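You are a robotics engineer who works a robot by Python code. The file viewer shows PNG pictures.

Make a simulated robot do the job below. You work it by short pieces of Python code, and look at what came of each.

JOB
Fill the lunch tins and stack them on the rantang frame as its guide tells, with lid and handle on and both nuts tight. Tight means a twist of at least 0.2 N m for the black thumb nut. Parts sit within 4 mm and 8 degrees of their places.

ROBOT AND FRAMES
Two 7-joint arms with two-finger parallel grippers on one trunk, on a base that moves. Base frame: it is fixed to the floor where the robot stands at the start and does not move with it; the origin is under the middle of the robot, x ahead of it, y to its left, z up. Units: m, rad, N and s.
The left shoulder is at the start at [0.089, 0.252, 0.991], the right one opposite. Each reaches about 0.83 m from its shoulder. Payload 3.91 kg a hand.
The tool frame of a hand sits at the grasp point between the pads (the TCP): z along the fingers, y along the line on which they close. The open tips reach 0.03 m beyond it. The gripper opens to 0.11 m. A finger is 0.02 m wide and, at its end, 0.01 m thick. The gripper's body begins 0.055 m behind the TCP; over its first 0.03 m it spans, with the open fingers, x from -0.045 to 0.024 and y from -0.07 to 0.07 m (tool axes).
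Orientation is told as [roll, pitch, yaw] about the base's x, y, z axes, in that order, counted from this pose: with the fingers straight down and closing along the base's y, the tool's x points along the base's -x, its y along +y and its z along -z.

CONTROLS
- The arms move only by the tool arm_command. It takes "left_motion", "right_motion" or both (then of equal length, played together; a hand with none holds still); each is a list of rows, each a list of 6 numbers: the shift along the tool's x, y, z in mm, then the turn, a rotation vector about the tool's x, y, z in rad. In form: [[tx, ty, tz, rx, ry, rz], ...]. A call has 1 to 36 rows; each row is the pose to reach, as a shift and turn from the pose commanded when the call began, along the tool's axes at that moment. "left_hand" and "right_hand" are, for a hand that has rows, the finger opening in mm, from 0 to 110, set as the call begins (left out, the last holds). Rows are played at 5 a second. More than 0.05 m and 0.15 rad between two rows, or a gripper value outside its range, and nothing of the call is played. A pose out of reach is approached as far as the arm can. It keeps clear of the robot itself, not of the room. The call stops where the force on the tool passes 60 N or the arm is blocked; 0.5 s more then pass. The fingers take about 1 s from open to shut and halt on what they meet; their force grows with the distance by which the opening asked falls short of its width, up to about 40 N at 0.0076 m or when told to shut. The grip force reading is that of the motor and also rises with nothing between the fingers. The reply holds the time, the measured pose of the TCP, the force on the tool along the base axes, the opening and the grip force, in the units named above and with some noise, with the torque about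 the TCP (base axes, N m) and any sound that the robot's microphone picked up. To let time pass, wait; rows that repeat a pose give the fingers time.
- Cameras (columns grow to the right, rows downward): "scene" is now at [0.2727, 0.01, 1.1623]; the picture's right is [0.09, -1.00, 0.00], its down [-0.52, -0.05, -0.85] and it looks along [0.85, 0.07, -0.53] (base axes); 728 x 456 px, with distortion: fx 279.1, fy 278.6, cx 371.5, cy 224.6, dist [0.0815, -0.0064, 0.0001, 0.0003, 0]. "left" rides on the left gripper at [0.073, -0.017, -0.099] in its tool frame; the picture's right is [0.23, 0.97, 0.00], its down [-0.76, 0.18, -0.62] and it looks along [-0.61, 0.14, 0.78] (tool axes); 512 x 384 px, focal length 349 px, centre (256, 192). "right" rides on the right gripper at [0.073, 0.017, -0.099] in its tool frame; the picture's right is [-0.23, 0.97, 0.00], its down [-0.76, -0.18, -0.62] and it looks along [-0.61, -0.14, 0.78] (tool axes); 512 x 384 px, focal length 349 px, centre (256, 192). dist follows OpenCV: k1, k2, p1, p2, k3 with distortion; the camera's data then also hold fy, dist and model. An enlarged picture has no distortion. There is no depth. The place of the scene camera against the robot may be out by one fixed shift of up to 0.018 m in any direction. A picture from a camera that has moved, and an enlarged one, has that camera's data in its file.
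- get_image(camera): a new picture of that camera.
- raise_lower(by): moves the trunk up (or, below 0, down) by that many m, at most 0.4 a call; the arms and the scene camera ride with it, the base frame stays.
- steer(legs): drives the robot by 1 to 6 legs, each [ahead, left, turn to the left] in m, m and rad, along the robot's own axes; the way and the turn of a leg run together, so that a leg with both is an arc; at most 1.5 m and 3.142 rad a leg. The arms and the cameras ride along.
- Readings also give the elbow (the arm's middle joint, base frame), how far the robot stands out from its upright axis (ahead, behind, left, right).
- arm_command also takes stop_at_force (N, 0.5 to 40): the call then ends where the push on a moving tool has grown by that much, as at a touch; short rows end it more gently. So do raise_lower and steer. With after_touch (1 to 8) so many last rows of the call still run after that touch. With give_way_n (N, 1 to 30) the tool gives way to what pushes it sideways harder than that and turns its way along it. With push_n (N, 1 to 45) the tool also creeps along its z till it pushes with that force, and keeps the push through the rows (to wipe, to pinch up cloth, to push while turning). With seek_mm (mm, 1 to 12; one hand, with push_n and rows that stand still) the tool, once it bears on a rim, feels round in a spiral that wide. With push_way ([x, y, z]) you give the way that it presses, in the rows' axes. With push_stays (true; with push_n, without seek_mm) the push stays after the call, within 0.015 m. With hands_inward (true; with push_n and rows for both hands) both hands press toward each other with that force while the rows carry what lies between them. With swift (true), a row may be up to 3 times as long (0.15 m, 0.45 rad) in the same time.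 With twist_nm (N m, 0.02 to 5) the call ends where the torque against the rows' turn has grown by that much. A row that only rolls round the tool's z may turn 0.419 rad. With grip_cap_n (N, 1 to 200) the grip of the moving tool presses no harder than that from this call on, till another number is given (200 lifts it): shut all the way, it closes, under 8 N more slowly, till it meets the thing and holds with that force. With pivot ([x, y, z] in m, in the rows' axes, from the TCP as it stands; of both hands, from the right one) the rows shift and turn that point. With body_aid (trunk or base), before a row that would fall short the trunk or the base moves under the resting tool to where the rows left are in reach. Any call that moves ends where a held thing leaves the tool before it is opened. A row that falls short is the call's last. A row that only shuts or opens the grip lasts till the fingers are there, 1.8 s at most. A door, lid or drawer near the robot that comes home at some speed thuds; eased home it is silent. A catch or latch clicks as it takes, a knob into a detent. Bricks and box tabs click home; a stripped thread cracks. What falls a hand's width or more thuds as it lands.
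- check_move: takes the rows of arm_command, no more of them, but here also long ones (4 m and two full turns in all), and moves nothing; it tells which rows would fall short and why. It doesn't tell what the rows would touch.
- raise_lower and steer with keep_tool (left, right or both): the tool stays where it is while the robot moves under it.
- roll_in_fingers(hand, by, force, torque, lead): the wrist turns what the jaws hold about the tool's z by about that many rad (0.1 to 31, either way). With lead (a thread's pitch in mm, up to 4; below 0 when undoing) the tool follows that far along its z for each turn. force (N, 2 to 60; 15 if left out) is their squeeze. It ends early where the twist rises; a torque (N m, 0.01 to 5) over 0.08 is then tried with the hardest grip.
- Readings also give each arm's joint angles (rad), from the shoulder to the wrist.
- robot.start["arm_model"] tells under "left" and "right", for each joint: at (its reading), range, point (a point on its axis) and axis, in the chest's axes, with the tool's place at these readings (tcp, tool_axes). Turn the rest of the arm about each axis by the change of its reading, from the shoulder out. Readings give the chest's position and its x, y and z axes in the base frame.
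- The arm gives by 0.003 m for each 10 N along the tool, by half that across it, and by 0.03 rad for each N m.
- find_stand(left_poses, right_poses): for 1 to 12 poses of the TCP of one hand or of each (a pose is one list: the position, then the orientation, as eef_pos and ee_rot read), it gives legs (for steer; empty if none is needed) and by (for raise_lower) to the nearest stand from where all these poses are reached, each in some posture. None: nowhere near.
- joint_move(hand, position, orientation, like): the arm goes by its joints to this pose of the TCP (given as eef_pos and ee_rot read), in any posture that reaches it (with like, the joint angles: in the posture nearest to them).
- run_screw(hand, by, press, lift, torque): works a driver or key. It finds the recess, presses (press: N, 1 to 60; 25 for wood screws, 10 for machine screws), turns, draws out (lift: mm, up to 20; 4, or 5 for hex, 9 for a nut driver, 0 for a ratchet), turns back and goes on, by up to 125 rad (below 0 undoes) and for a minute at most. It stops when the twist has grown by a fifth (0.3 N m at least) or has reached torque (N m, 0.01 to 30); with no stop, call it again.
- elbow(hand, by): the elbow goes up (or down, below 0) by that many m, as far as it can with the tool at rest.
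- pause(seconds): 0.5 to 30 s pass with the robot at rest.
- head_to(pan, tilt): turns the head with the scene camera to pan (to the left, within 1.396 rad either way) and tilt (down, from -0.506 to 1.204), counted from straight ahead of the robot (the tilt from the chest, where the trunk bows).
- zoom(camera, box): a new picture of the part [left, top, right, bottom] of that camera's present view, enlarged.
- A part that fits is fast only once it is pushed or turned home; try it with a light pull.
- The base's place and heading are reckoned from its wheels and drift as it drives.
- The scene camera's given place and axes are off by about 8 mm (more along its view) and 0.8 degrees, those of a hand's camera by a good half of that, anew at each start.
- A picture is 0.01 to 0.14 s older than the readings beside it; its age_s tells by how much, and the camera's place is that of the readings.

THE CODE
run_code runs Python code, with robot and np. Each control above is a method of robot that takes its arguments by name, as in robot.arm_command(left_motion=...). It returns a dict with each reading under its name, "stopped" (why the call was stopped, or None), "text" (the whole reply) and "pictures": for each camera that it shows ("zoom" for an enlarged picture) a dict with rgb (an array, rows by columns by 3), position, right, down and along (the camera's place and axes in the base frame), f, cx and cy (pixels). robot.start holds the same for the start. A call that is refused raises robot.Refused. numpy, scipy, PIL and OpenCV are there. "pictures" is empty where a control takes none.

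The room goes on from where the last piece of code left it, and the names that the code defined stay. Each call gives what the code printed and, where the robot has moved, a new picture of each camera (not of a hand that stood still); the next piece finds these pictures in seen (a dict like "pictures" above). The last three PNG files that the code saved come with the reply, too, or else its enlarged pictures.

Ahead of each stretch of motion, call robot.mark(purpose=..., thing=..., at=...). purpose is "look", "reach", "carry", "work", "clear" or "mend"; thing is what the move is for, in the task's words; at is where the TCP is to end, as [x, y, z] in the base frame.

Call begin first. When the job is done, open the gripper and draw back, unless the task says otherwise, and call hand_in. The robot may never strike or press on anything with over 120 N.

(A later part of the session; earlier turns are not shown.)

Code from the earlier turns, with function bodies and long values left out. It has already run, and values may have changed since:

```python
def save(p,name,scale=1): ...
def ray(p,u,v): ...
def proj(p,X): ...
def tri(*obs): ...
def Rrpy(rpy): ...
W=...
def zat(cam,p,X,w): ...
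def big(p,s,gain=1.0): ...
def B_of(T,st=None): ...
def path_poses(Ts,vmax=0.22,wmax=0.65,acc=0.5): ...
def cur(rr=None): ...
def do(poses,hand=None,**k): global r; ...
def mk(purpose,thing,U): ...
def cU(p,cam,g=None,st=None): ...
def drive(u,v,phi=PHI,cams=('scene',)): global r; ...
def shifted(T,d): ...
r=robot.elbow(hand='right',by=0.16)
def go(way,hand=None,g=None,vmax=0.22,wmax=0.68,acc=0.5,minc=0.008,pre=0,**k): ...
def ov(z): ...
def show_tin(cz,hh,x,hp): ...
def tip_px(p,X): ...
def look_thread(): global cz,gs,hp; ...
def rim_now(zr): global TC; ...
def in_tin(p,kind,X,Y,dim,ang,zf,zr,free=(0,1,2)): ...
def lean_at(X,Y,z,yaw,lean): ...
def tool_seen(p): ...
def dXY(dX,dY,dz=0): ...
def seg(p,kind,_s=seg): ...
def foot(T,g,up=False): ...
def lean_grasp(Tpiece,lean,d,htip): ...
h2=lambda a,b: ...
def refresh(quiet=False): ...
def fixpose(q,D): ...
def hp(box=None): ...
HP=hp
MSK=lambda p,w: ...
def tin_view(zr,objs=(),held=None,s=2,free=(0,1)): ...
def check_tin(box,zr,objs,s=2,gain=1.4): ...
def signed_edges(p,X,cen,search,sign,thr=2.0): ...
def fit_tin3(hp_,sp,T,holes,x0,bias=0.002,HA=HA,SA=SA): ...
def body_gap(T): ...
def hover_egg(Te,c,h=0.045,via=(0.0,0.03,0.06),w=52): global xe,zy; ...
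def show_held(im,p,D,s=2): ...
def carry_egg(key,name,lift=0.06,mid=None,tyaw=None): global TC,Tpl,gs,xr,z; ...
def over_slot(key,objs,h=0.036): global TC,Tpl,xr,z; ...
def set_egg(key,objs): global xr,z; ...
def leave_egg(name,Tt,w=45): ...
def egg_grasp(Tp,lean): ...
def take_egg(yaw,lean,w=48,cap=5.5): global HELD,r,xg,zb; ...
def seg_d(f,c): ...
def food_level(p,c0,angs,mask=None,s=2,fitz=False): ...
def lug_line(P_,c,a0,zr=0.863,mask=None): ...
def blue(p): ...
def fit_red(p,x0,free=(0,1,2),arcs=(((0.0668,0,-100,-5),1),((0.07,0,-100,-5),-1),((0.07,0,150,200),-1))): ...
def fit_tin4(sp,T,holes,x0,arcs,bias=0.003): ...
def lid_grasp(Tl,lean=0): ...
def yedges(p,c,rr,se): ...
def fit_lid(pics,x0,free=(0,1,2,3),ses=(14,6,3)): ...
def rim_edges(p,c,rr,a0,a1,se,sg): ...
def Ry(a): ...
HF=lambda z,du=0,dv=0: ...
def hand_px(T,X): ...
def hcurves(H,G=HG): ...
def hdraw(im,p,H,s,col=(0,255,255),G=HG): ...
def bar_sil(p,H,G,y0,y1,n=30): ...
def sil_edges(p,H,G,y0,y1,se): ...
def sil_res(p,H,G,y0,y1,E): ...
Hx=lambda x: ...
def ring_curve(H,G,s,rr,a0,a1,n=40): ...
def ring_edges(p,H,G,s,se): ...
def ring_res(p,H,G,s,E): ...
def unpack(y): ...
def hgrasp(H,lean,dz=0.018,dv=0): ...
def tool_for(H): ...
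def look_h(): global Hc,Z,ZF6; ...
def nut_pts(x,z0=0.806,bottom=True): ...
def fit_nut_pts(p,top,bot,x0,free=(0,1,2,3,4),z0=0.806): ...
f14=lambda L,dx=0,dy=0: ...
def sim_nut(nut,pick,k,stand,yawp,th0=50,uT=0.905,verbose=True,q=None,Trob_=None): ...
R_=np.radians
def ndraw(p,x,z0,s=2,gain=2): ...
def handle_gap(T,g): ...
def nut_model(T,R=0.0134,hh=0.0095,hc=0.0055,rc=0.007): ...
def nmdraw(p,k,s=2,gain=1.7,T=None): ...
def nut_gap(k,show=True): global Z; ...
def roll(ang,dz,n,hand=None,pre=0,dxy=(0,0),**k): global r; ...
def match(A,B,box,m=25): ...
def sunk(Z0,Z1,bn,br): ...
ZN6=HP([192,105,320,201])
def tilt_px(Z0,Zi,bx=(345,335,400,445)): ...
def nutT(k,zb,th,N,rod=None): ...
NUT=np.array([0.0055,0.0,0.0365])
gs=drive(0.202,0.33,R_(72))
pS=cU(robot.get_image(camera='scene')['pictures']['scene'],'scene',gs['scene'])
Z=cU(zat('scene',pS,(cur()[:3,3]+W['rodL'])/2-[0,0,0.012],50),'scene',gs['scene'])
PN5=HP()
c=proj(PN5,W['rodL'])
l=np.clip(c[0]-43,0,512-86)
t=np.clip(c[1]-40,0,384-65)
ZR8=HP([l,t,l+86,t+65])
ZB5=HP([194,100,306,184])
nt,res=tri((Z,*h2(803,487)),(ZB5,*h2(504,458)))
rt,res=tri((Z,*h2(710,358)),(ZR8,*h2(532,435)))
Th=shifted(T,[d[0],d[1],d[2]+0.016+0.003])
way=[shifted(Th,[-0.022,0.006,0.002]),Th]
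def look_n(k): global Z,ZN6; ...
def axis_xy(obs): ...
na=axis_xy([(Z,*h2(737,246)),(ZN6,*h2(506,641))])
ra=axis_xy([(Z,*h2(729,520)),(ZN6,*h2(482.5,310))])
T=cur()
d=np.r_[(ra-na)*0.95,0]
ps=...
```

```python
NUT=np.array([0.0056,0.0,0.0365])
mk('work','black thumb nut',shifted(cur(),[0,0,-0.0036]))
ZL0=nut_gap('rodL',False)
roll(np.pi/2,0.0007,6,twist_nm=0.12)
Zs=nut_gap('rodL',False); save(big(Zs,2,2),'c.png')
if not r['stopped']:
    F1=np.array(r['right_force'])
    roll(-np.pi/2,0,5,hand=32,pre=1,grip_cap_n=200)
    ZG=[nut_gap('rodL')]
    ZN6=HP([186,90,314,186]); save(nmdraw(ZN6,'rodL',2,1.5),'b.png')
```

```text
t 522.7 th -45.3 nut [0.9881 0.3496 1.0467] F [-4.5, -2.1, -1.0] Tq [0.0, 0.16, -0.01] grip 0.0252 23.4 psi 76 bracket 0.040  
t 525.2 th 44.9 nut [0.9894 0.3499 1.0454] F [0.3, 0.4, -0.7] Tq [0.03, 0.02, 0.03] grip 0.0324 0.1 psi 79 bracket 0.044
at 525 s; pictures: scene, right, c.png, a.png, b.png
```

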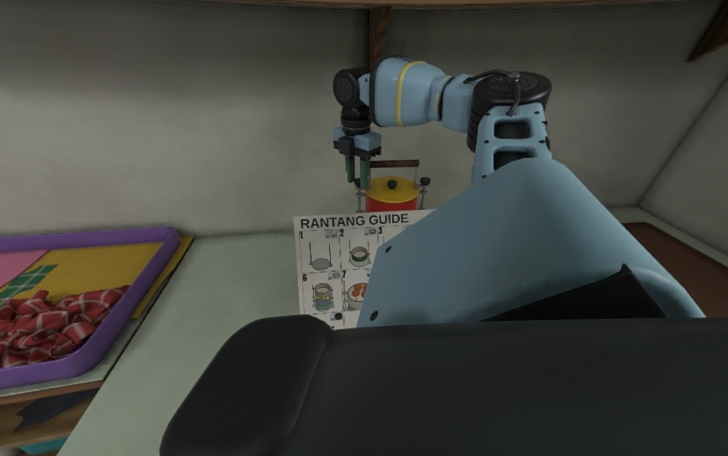

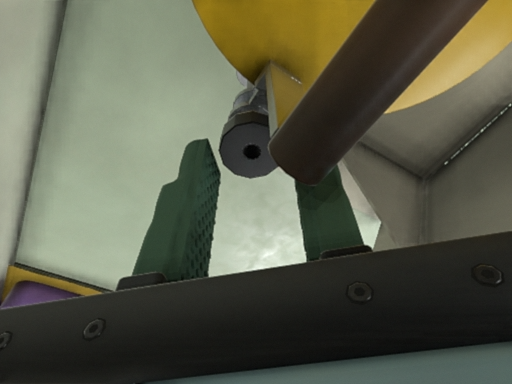

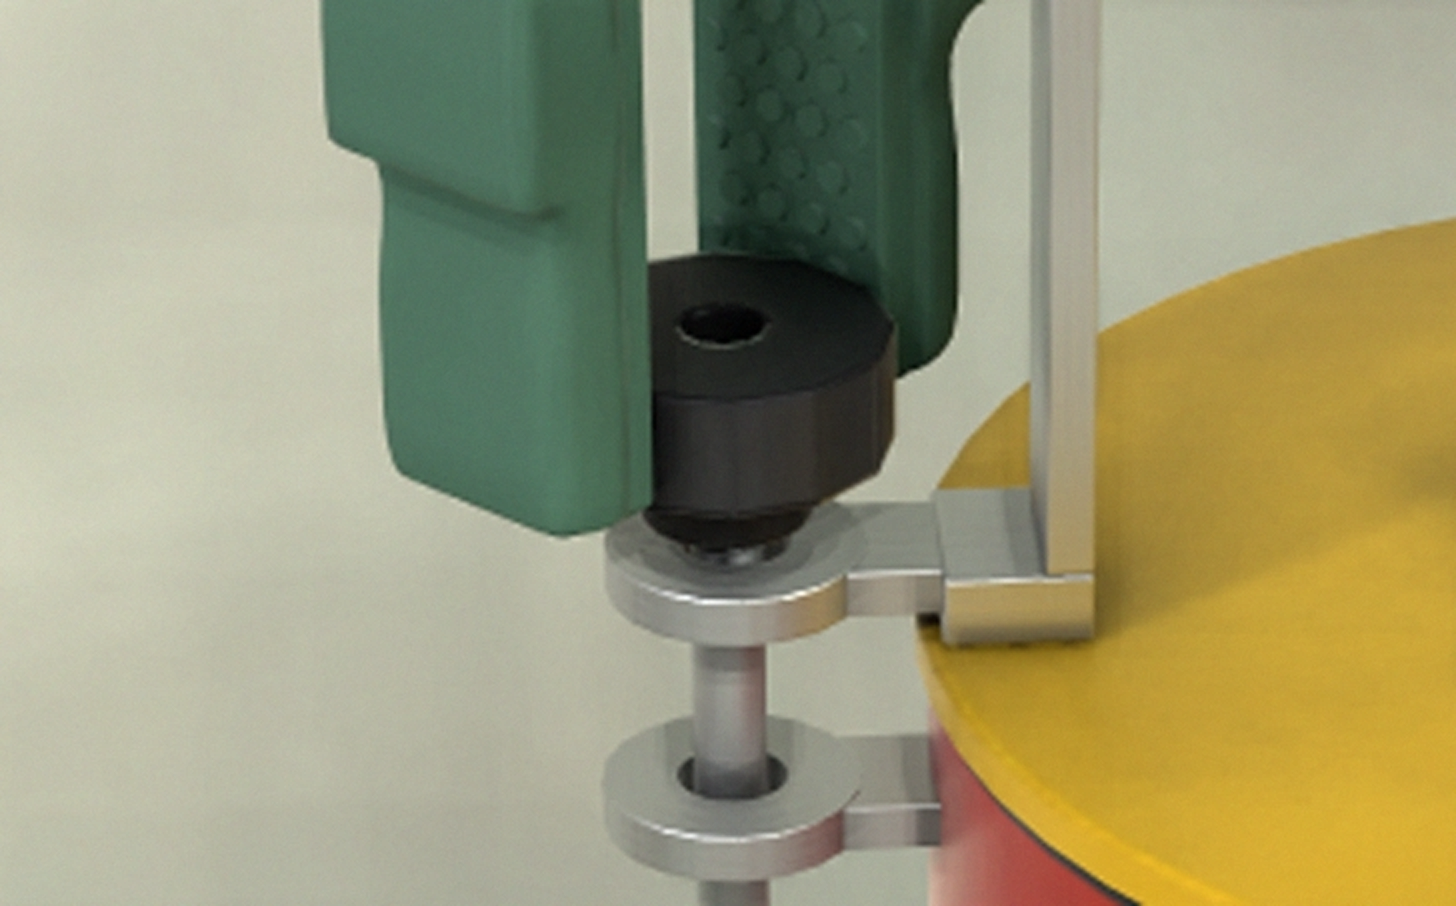

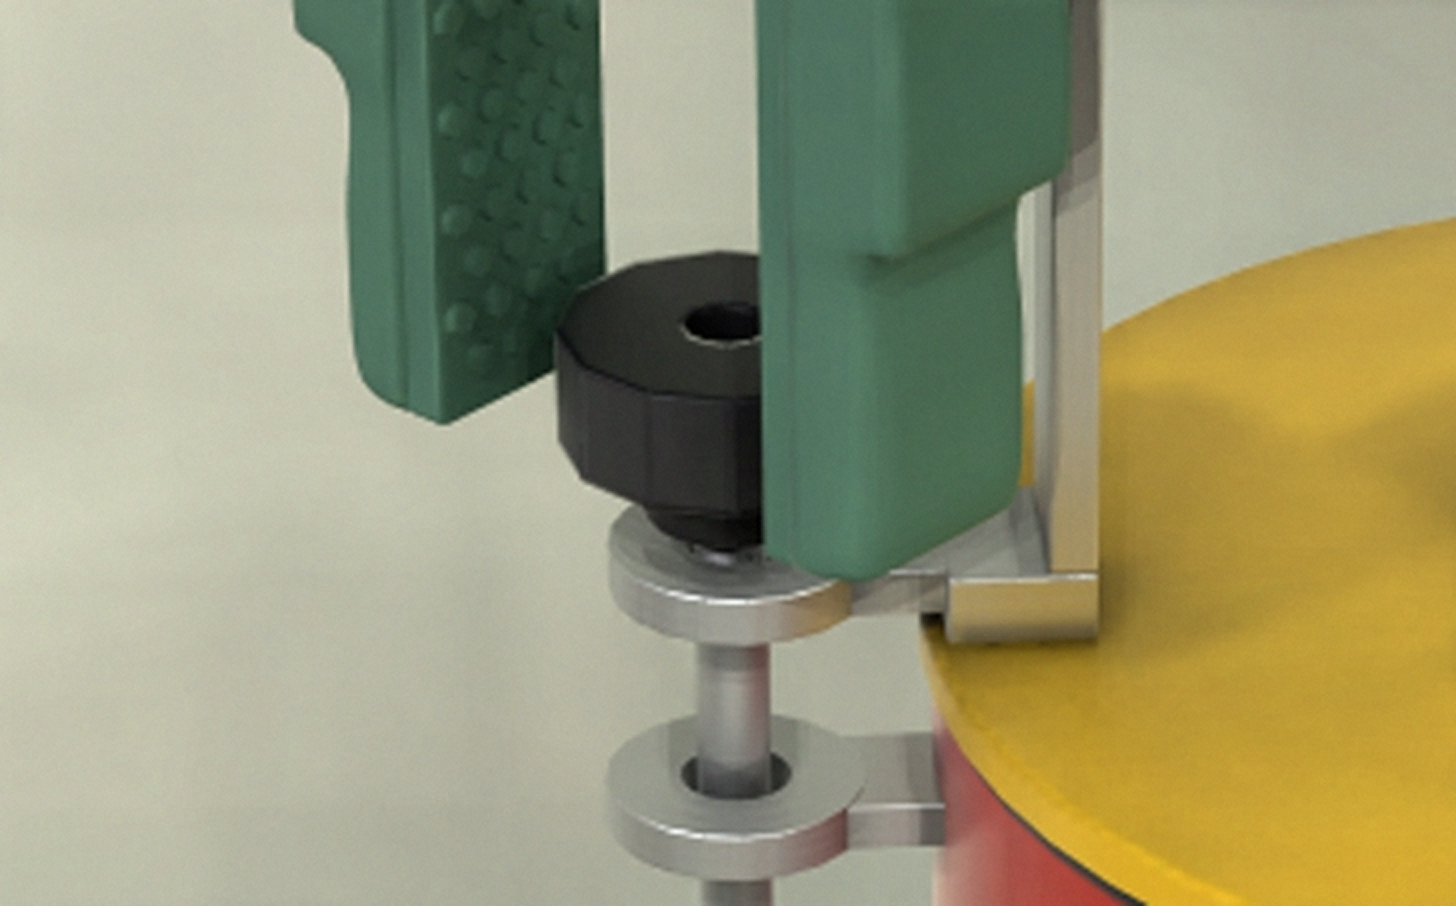

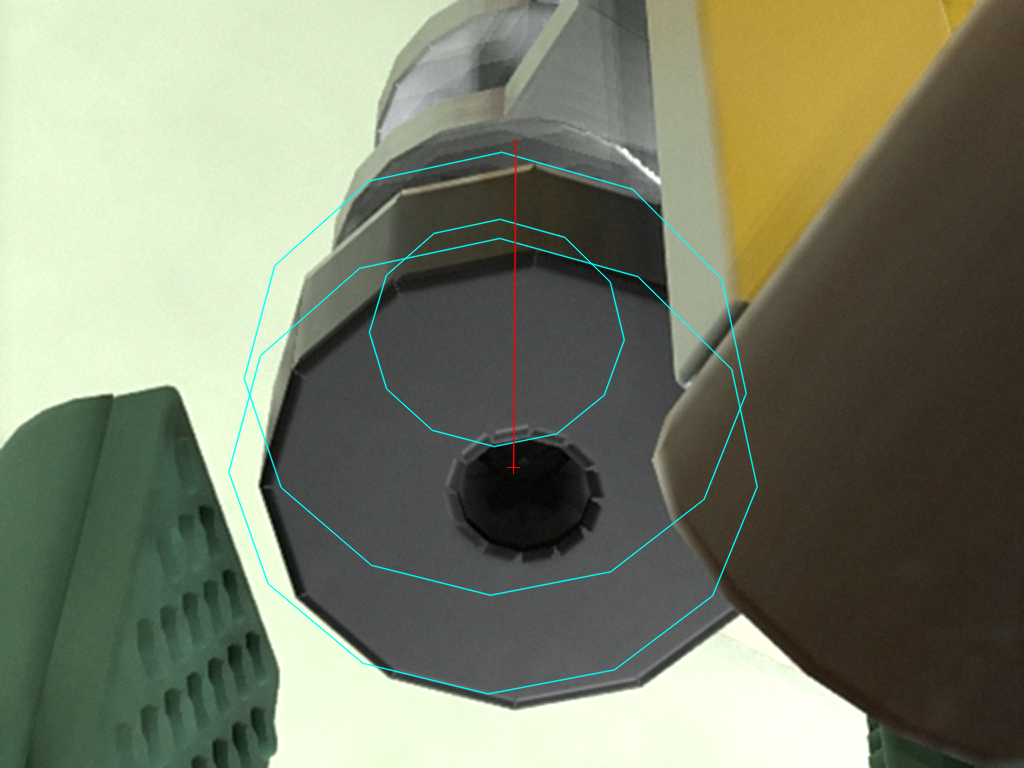

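```python
BN=(338,144,378,180); BR=(300,395,440,445)
for i in range(11):
    th=roll(np.pi/2,0.00025,5,hand=23.5,pre=1,dxy=(-0.0004,0.0008) if i==0 else (0,0),twist_nm=0.12)
    if r['stopped'] or np.hypot(*r['right_force'][:2])>7 or abs(r['right_ft_torque'][2])>0.12: break
    roll(-np.pi/2,0,5,hand=32,pre=1)
    ZG.append(nut_gap('rodL')); sunk(ZG[0],ZG[-1],BN,BR)
ZN6=HP([186,90,314,186]); save(nmdraw(ZN6,'rodL',2,1.5),'b.png')
Zw=cU(zat('scene',pS,(0.985,0.265,1.06),90),'scene',gs['scene']); save(big(Zw,2,1.5),'c.png')
```

```text
t 527.1 th -45.4 nut [0.9868 0.3501 1.045 ] F [-4.8, -3.2, 0.0] Tq [-0.03, 0.0, 0.0] grip 0.0257 8.9 psi 76 bracket 0.040  
t 529.5 th 45.0 nut [0.989  0.3511 1.0457] F [-0.1, 0.9, -0.2] Tq [-0.01, 0.01, 0.0] grip 0.0319 0.2 psi 79 bracket 0.044  
   nut moved px [0.1 1.7] = 0.30 mm down; frame px [-0.3  0. ]
t 531.3 th -45.1 nut [0.9874 0.3505 1.0458] F [-2.9, -0.9, -0.2] Tq [-0.04, -0.01, 0.01] grip 0.0256 8.3 psi 75 bracket 0.040  
t 533.0 th 45.0 nut [0.9885 0.3486 1.0468] F [0.4, 0.3, 0.1] Tq [0.01, -0.01, 0.01] grip 0.0318 0.0 psi 79 bracket 0.044  
   nut moved px [0.  3.1] = 0.56 mm down; frame px [-0.1  0. ]
t 534.9 th -45.2 nut [0.9876 0.3503 1.0456] F [-0.9, -1.2, 0.3] Tq [-0.01, 0.02, 0.0] grip 0.0256 7.7 psi 75 bracket 0.041  
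t 536.7 th 45.0 nut [0.9884 0.3508 1.0445] F [0.1, -0.3, 0.7] Tq [0.01, -0.02, -0.02] grip 0.0316 0.1 psi 79 bracket 0.045  
   nut moved px [-0.3  4.3] = 0.77 mm down; frame px [-0.3  0. ]
t 538.4 th -45.1 nut [0.988  0.3501 1.0441] F [-2.9, 0.2, -0.3] Tq [0.02, -0.01, -0.01] grip 0.0256 7.8 psi 75 bracket 0.040  
t 540.2 th 45.0 nut [0.9882 0.3499 1.0447] F [0.4, -0.2, 0.1] Tq [-0.01, 0.02, -0.02] grip 0.0318 0.0 psi 79 bracket 0.045  
   nut moved px [0.3 5.9] = 1.06 mm down; frame px [-0.1 -0. ]
t 542.1 th -45.3 nut [0.9884 0.3494 1.0453] F [0.0, 1.3, -0.1] Tq [0.05, -0.04, 0.02] grip 0.0260 7.8 psi 75 bracket 0.041  
t 543.8 th 45.0 nut [0.9876 0.3498 1.0464] F [-0.4, 0.0, -0.3] Tq [0.03, 0.01, 0.02] grip 0.0318 0.1 psi 79 bracket 0.045  
   nut moved px [0.1 7.6] = 1.35 mm down; frame px [-0.3  0. ]
t 545.6 th -45.3 nut [0.9884 0.3507 1.0441] F [-1.5, 1.6, -0.4] Tq [0.01, 0.04, 0.01] grip 0.0259 8.5 psi 75 bracket 0.042  
t 547.5 th 45.2 nut [0.9884 0.3501 1.044 ] F [0.7, -0.8, 0.2] Tq [0.0, -0.04, 0.01] grip 0.0317 0.1 psi 78 bracket 0.046  
   nut moved px [0.4 8.7] = 1.56 mm down; frame px [ 0.  -0.1]
t 549.4 th -45.1 nut [0.9885 0.351  1.0445] F [-1.6, -0.2, 0.0] Tq [-0.05, 0.06, 0.01] grip 0.0259 7.8 psi 75 bracket 0.042  
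t 551.2 th 45.2 nut [0.9879 0.3503 1.0447] F [-0.1, 0.1, 0.2] Tq [-0.03, -0.01, 0.03] grip 0.0318 0.1 psi 78 bracket 0.046  
   nut moved px [ 0.1 10.3] = 1.84 mm down; frame px [-0.2 -0.1]
t 553.1 th -45.3 nut [0.9876 0.3498 1.0445] F [-2.4, -0.1, -0.3] Tq [-0.01, 0.04, 0.04] grip 0.0256 7.7 psi 75 bracket 0.041  
t 555.0 th 45.0 nut [0.9867 0.3504 1.0442] F [1.0, 0.1, 0.5] Tq [-0.01, 0.0, 0.03] grip 0.0317 0.1 psi 78 bracket 0.045  
   nut moved px [ 0.6 11.8] = 2.10 mm down; frame px [-0.2 -0. ]
t 557.0 th -45.5 nut [0.9888 0.3504 1.0431] F [-3.3, -0.1, -0.6] Tq [0.0, -0.01, 0.02] grip 0.0259 8.3 psi 75 bracket 0.041  
t 558.8 th 45.0 nut [0.9886 0.3498 1.0425] F [-0.1, 0.7, -0.7] Tq [-0.01, -0.03, -0.02] grip 0.0317 0.0 psi 78 bracket 0.046  
   nut moved px [ 0.1 13.1] = 2.34 mm down; frame px [-0.1 -0.1]
t 560.9 th -45.2 nut [0.9878 0.3512 1.0438] F [-3.0, 0.3, -0.2] Tq [-0.07, -0.11, 0.01] grip 0.0257 11.5 psi 75 bracket 0.042  
t 562.8 th 45.1 nut [0.9879 0.3489 1.0441] F [-0.2, -0.7, -0.4] Tq [0.03, 0.0, 0.01] grip 0.0318 0.0 psi 78 bracket 0.045  
   nut moved px [ 0.5 14.7] = 2.62 mm down; frame px [-0.1 -0. ]
t 564.6 th -45.3 nut [0.9876 0.3506 1.0438] F [-2.4, 0.8, -0.3] Tq [-0.01, 0.04, 0.0] grip 0.0255 8.2 psi 74 bracket 0.042  
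t 566.3 th 45.1 nut [0.9879 0.3485 1.0446] F [-0.5, -0.2, -0.4] Tq [-0.02, 0.04, 0.01] grip 0.0321 0.1 psi 78 bracket 0.046  
   nut moved px [ 0.1 16.1] = 2.88 mm down; frame px [-0.2 -0. ]
at 566 s; pictures: scene, a.png, b.png, c.png
```

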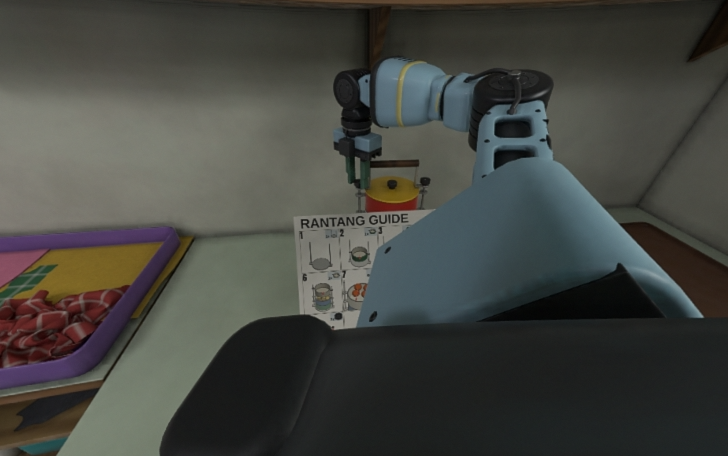

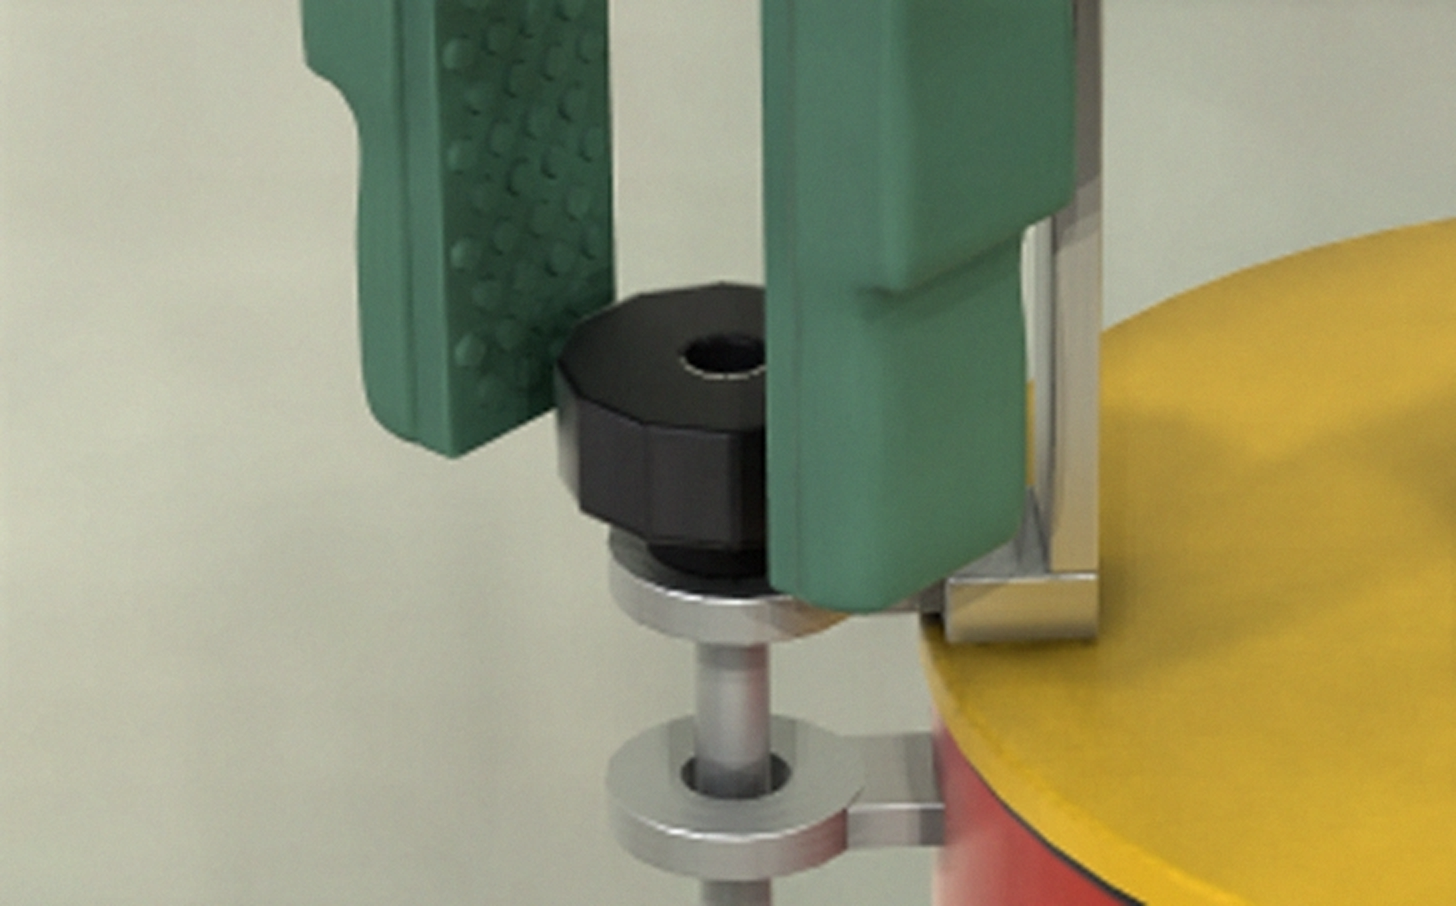

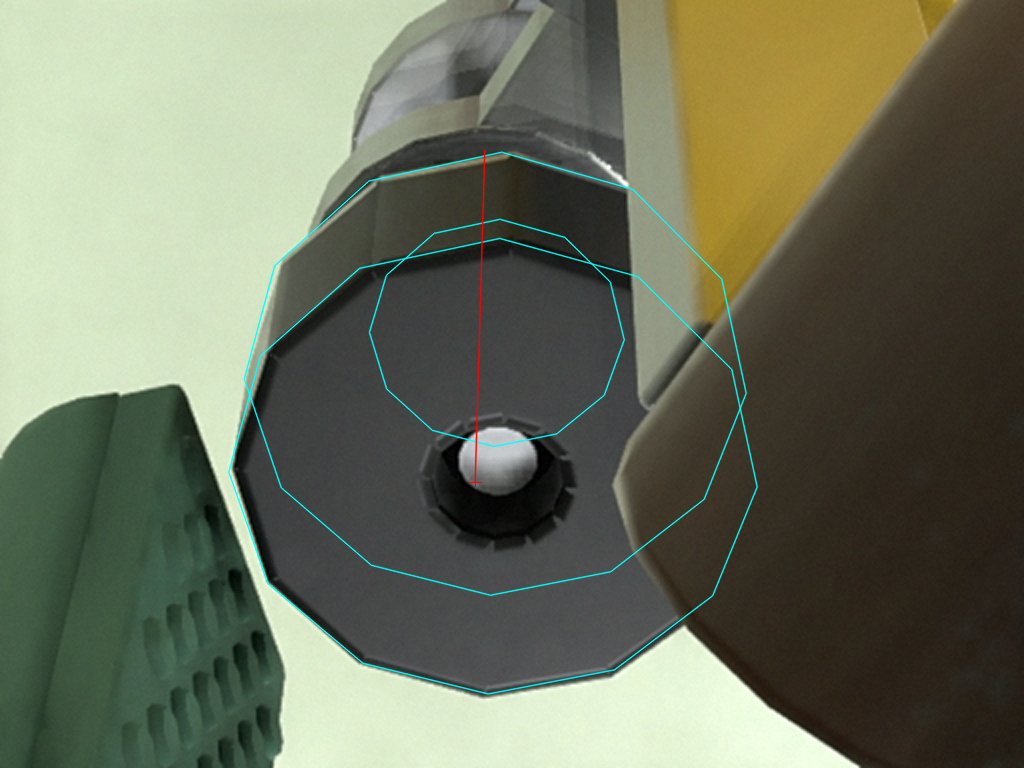

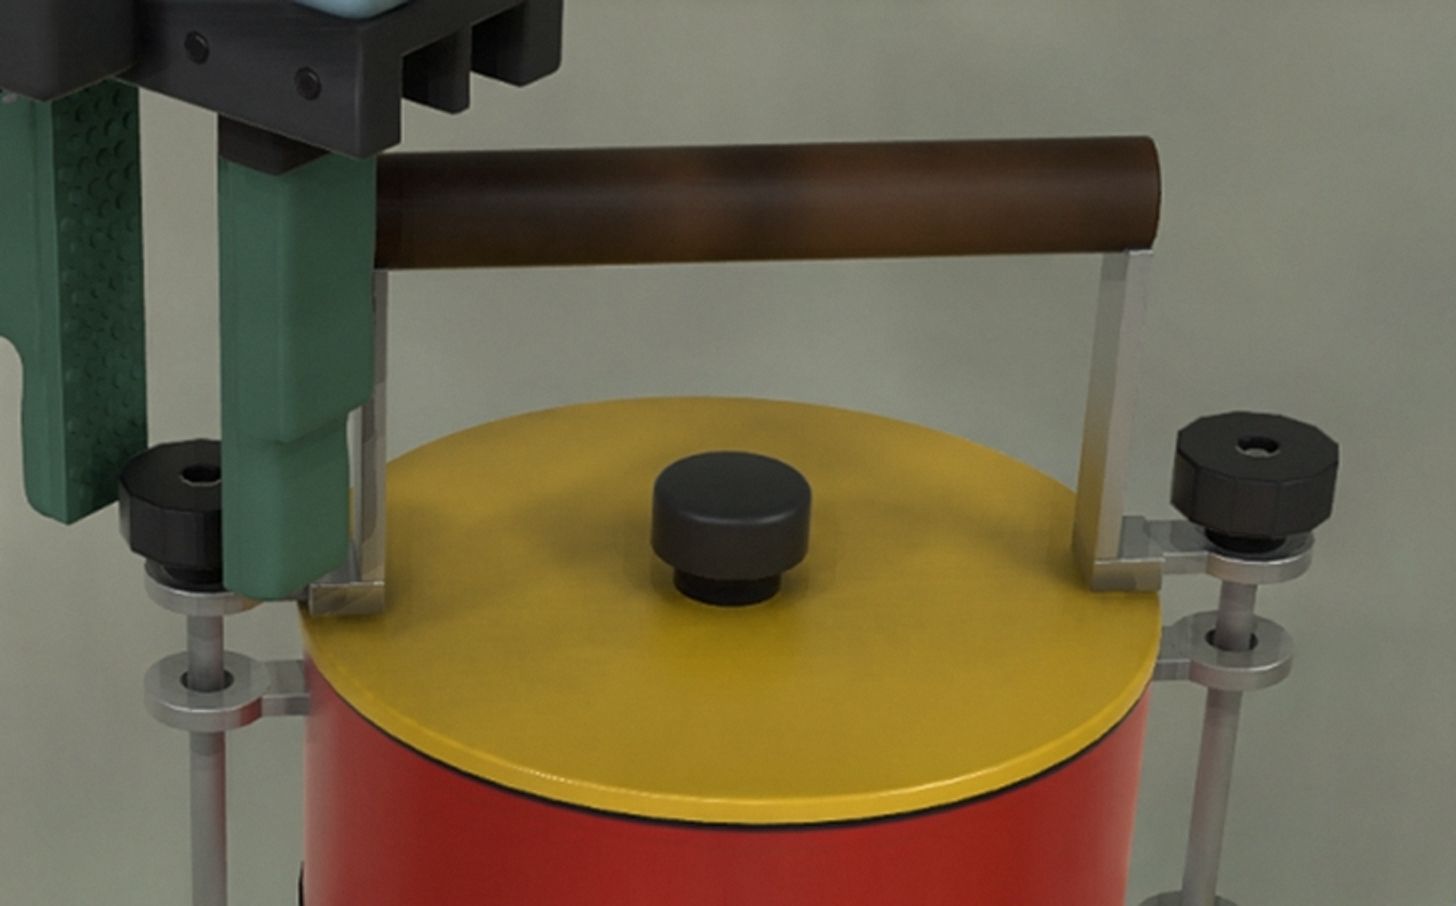

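```python
for i in range(4):
    th=roll(np.pi/2,0.00025,7 if i else 6,hand=23.0,pre=1,dxy=(0,-0.0003) if i==0 else (0,0),twist_nm=0.12)
    if r['stopped'] or np.hypot(*r['right_force'][:2])>7 or abs(r['right_ft_torque'][2])>0.1: break
    roll(-np.pi/2,0,5,hand=32,pre=1)
    ZG.append(nut_gap('rodL')); sunk(ZG[0],ZG[-1],BN,BR)
print(r['text'][-300:])
nut_gap('rodL')
ZN6=HP([186,90,314,186]); save(nmdraw(ZN6,'rodL',2,1.5),'b.png')
Zw=cU(zat('scene',pS,(0.985,0.265,1.06),90),'scene',gs['scene']); save(big(Zw,2,1.5),'c.png')
```

```text
t 568.1 th -45.1 nut [0.9865 0.3508 1.0431] F [-1.9, -1.3, 0.0] Tq [-0.04, -0.06, 0.03] grip 0.0255 11.6 psi 76 bracket 0.042  
t 570.0 th 45.0 nut [0.9892 0.349  1.0452] F [0.2, 0.7, 0.0] Tq [-0.04, 0.0, 0.04] grip 0.0321 0.2 psi 79 bracket 0.046  
   nut moved px [-0.3 17.4] = 3.10 mm down; frame px [-0.8  1. ]
t 572.4 th -45.4 nut [0.9874 0.3505 1.0444] F [-2.7, -0.7, 0.2] Tq [-0.05, -0.03, 0.0] grip 0.0256 11.7 psi 75 bracket 0.042  
t 574.2 th 45.1 nut [0.9886 0.3503 1.0446] F [0.2, 0.0, 0.7] Tq [-0.03, -0.01, 0.04] grip 0.0318 0.1 psi 79 bracket 0.047  
   nut moved px [-1.  18.3] = 3.27 mm down; frame px [-1.   0.9]
t 576.5 th -45.3 nut [0.9884 0.3501 1.0433] F [-2.5, 0.3, 0.2] Tq [-0.03, -0.09, 0.01] grip 0.0254 12.2 psi 75 bracket 0.042  
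t 578.4 th 45.0 nut [0.9876 0.3502 1.0433] F [0.8, 0.0, -0.2] Tq [0.03, 0.03, 0.0] grip 0.0318 0.0 psi 78 bracket 0.046  
   nut moved px [-0.8 18.9] = 3.37 mm down; frame px [-1.2  1.2]
t 581.5 th -44.9 nut [0.9876 0.3503 1.0435] F [-2.9, -0.7, -0.1] Tq [0.0, 0.0, 0.08] grip 0.0257 12.3 psi 75 bracket 0.042  
t 583.4 th 45.0 nut [0.9878 0.3508 1.0425] F [0.0, -0.3, 0.9] Tq [-0.03, -0.01, 0.0] grip 0.0318 0.1 psi 78 bracket 0.046  
   nut moved px [-0.8 17.6] = 3.14 mm down; frame px [-2.1  3. ]
 -1.396]
trunk travel left (down, up): [-0.453, 0.061]
robot x, y, heading: [0.1266, 0.3827, 1.47]
stands out: [0.532, 0.28, 0.509, 0.818]
chest position: [0.1279, 0.4056, 1.2027]
chest axes: [[0.0969, 0.9345, -0.3425], [-0.9947, 0.1031, 0.0], [0.0353, 0.3407, 0.9395]]
head pan, tilt: [-1.389, 0.62]
at 583 s; pictures: scene, a.png, b.png, c.png
```

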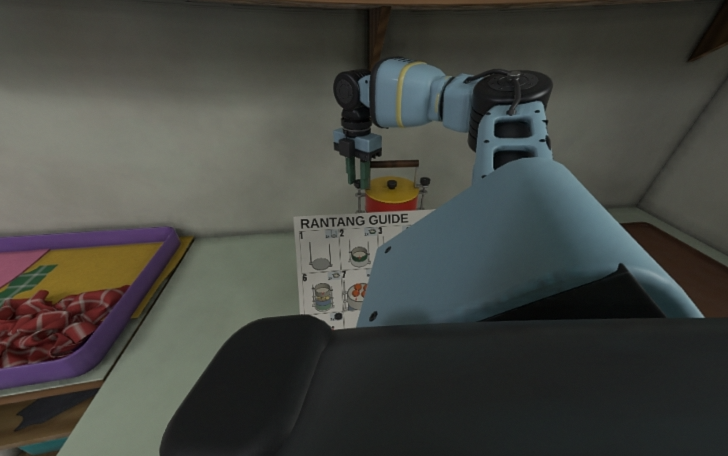

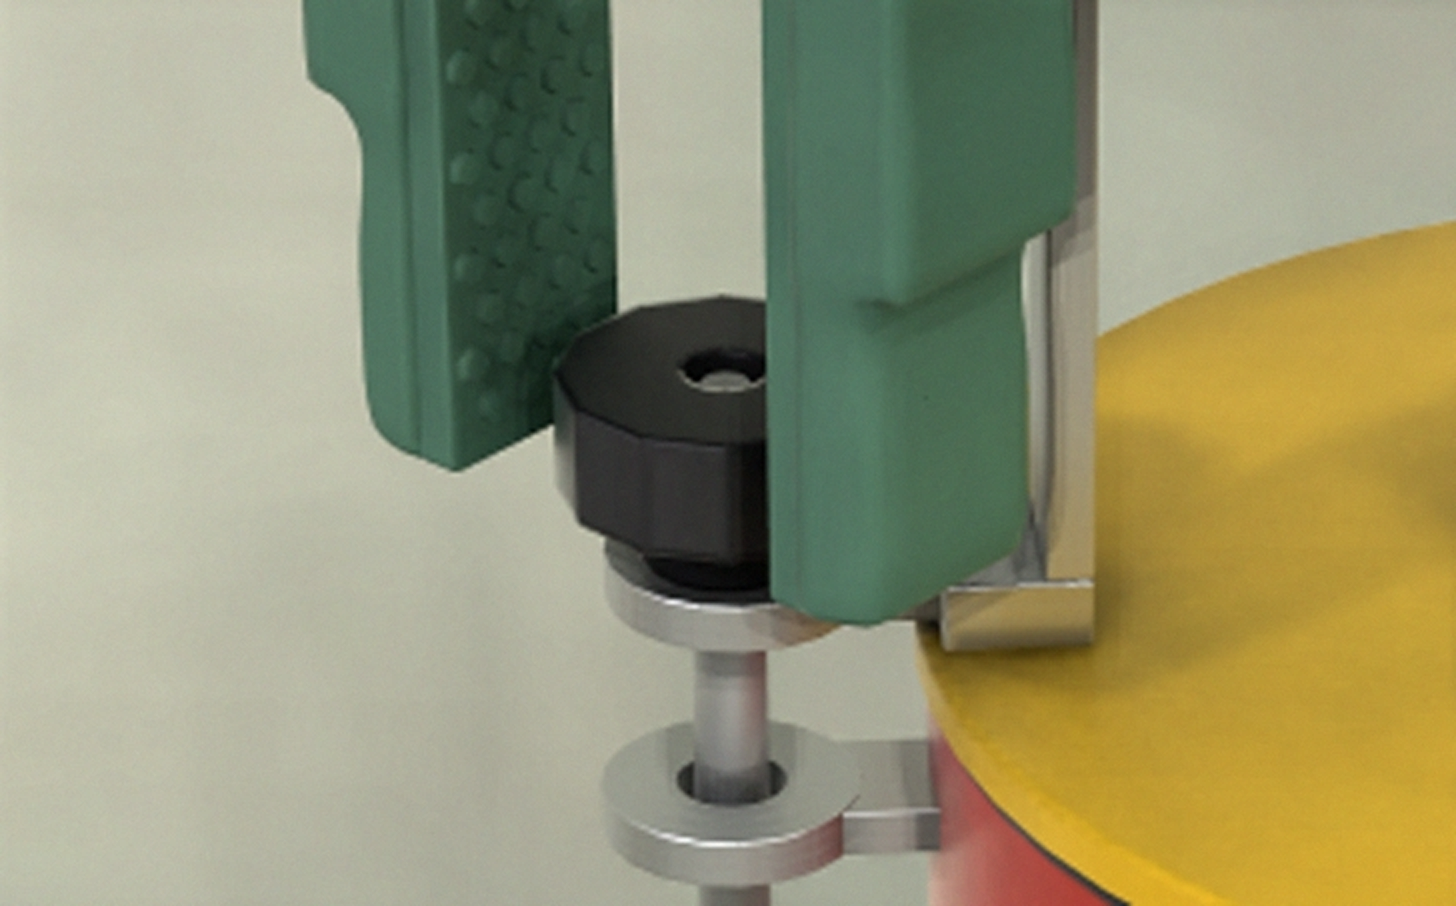

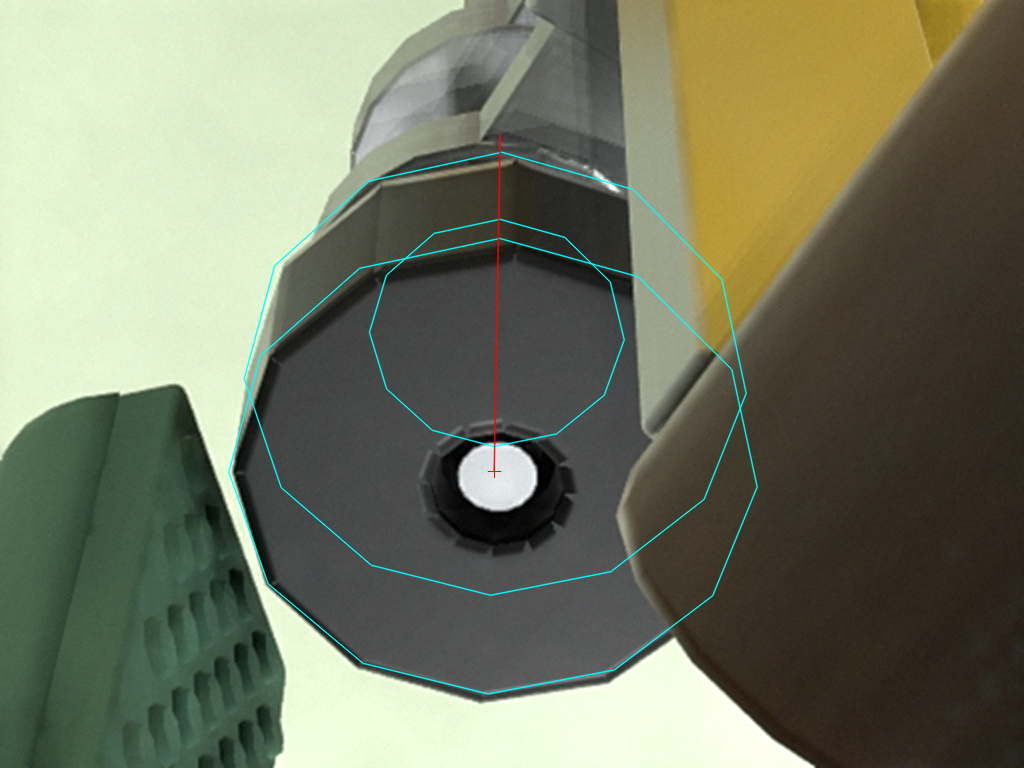

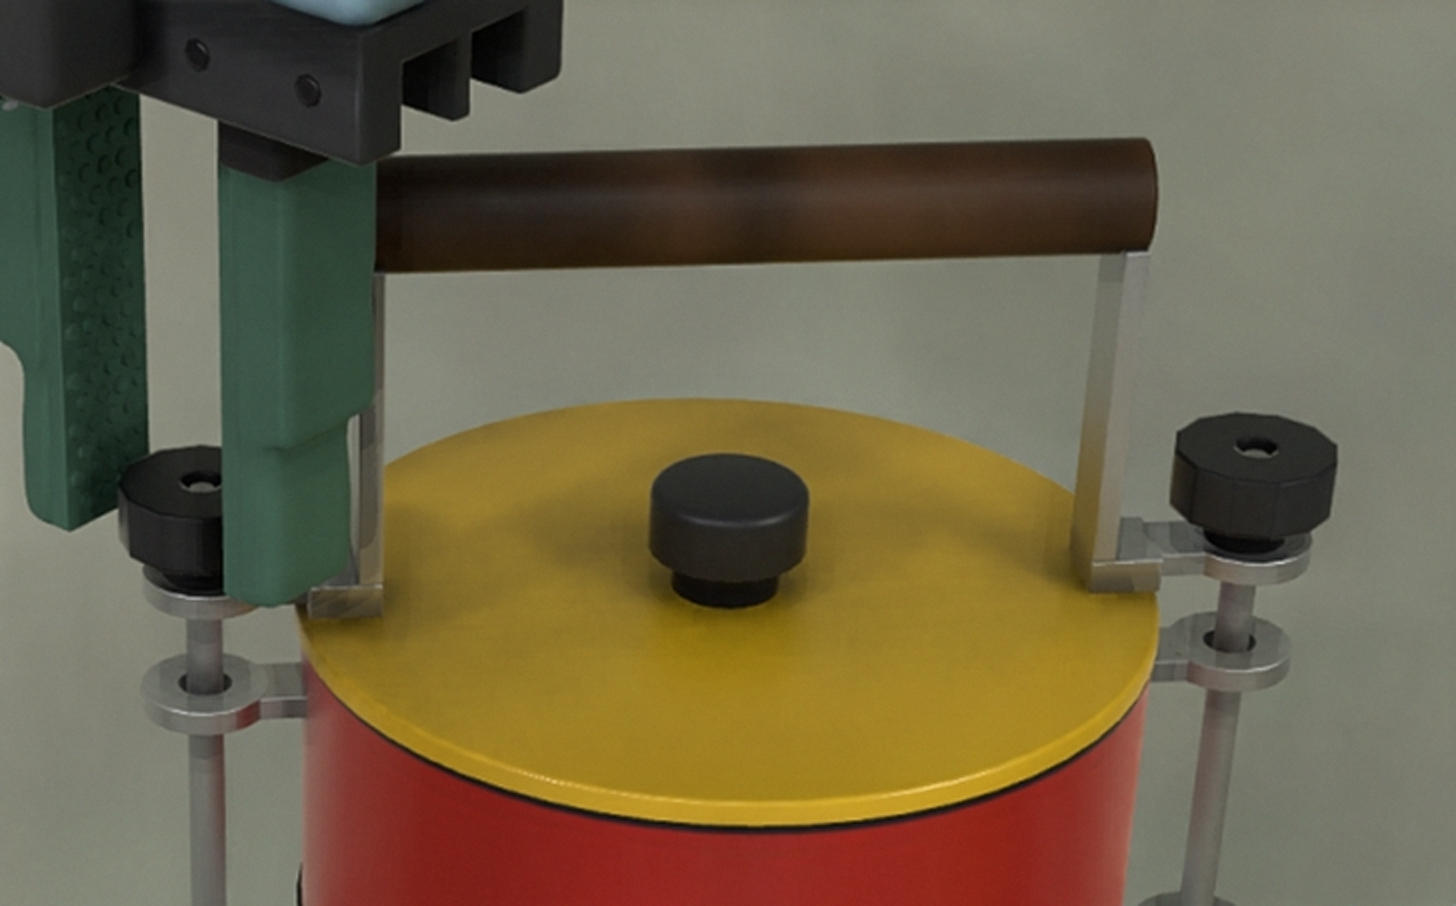

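```python
th=roll(np.pi/2,0.0002,12,hand=20.3,pre=1,dxy=(-0.0002,-0.0002),twist_nm=0.27)
print(r['text'][-500:])
nut_gap('rodL')
Zw=cU(zat('scene',pS,(0.985,0.265,1.06),90),'scene',gs['scene']); save(big(Zw,2,1.5),'c.png')
```

```text
t 586.6 th -45.0 nut [0.9859 0.3493 1.043 ] F [-3.5, -1.5, -0.1] Tq [-0.01, 0.09, 0.17] grip 0.0255 23.1 psi 76 bracket 0.043  
0.0255
right_finger_force: 23.1
right_joint angles: [1.019, 1.89, -0.815, 1.309, 1.841, -1.534, 0.014]
right_elbow: [0.7006, 0.3331, 1.2774]
right joints allow a turn about the tool's z of: [3.316, -2.967]
trunk travel left (down, up): [-0.453, 0.061]
robot x, y, heading: [0.1266, 0.3827, 1.47]
stands out: [0.532, 0.28, 0.509, 0.804]
chest position: [0.1275, 0.4057, 1.2039]
chest axes: [[0.0969, 0.9349, -0.3415], [-0.9947, 0.103, -0.0003], [0.0349, 0.3397, 0.9399]]
head pan, tilt: [-1.389, 0.62]
at 587 s; pictures: scene, right, a.png, c.png
```

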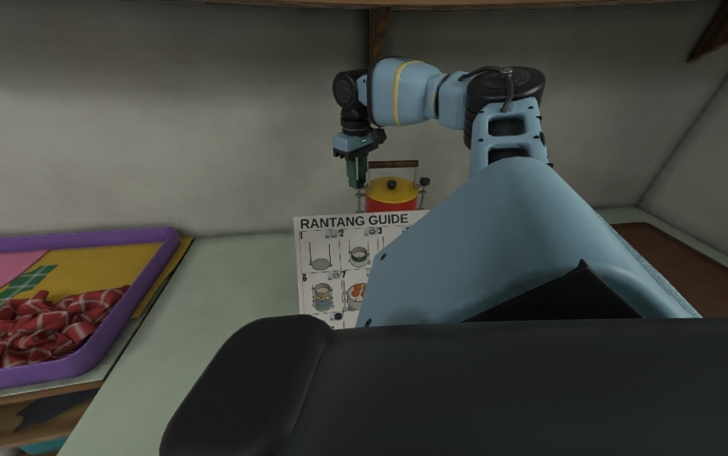

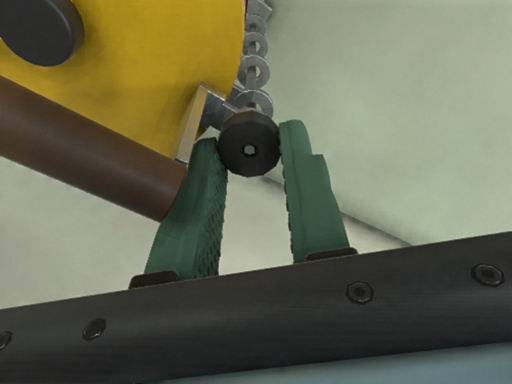

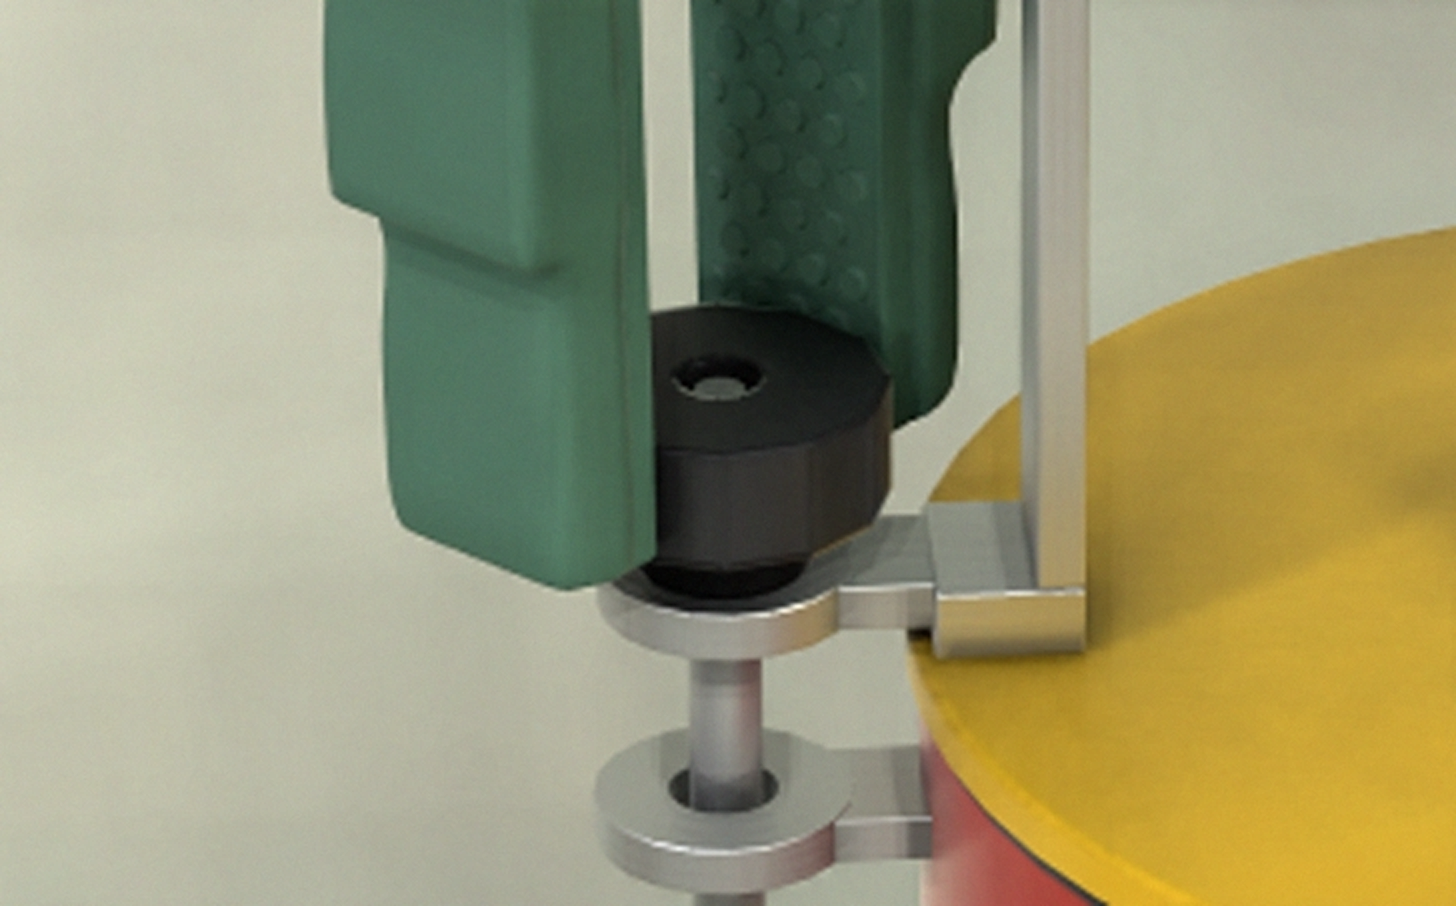

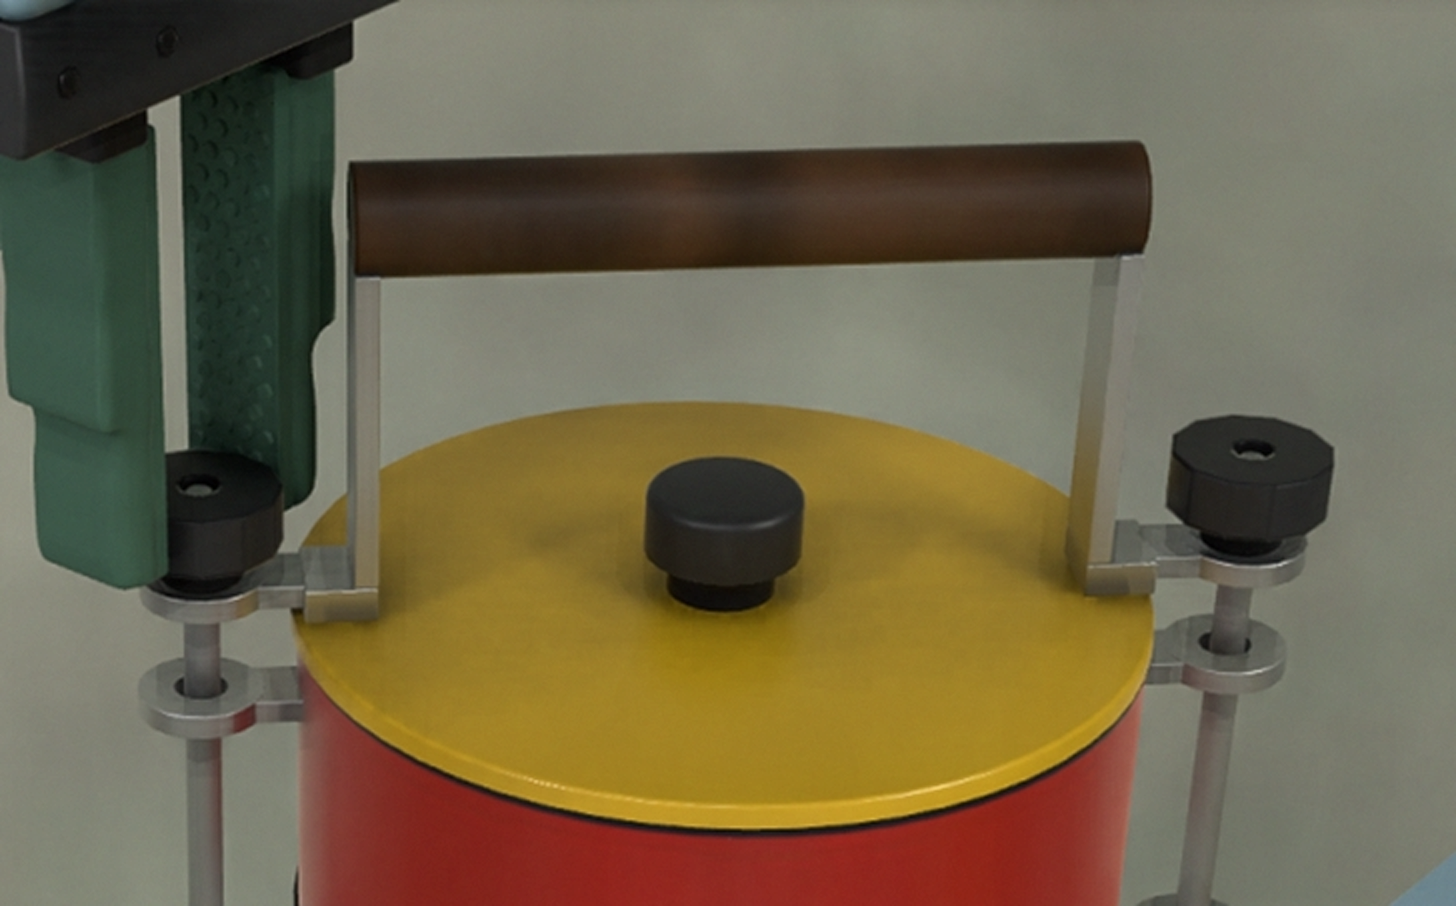

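```python
roll(-np.pi/2,0,5,hand=32,pre=1)
th=roll(np.pi/2,0.0002,12,hand=20.3,pre=1,twist_nm=0.28)
def nut_torque():
    F=np.array(r['right_force']); Tq=np.array(r['right_ft_torque']); Tb=B_of(cur()); a=Tb[:3,:3]@NUT
    return Tq[2]-np.cross(a,F)[2]
print('twist on the nut',round(nut_torque(),3)); print(r['text'][-300:])
nut_gap('rodL')
Zw=cU(zat('scene',pS,(0.985,0.265,1.06),90),'scene',gs['scene']); save(big(Zw,2,1.5),'c.png')
```

```text
t 588.9 th 45.3 nut [0.9884 0.3506 1.0427] F [0.1, 0.1, -0.2] Tq [0.01, 0.0, -0.06] grip 0.0324 0.1 psi 79 bracket 0.046  
t 594.2 th -33.1 nut [0.9885 0.3493 1.0415] F [-0.5, -0.2, 0.3] Tq [0.06, 0.07, -0.12] grip 0.0255 23.6 psi 76 bracket 0.043 stopped in row 13 (right hand): the torque grew by the amount asked; the commanded pose is 
twist on the nut -0.118
t: [0.532, 0.28, 0.509, 0.803]
chest position: [0.1279, 0.406, 1.2039]
chest axes: [[0.0968, 0.9348, -0.3418], [-0.9947, 0.103, 0.0], [0.0352, 0.34, 0.9398]]
head pan, tilt: [-1.389, 0.62]
stopped in row 13 (right hand): the torque grew by the amount asked; the commanded pose is now the measured one
at 594 s; pictures: scene, right, a.png, c.png
```

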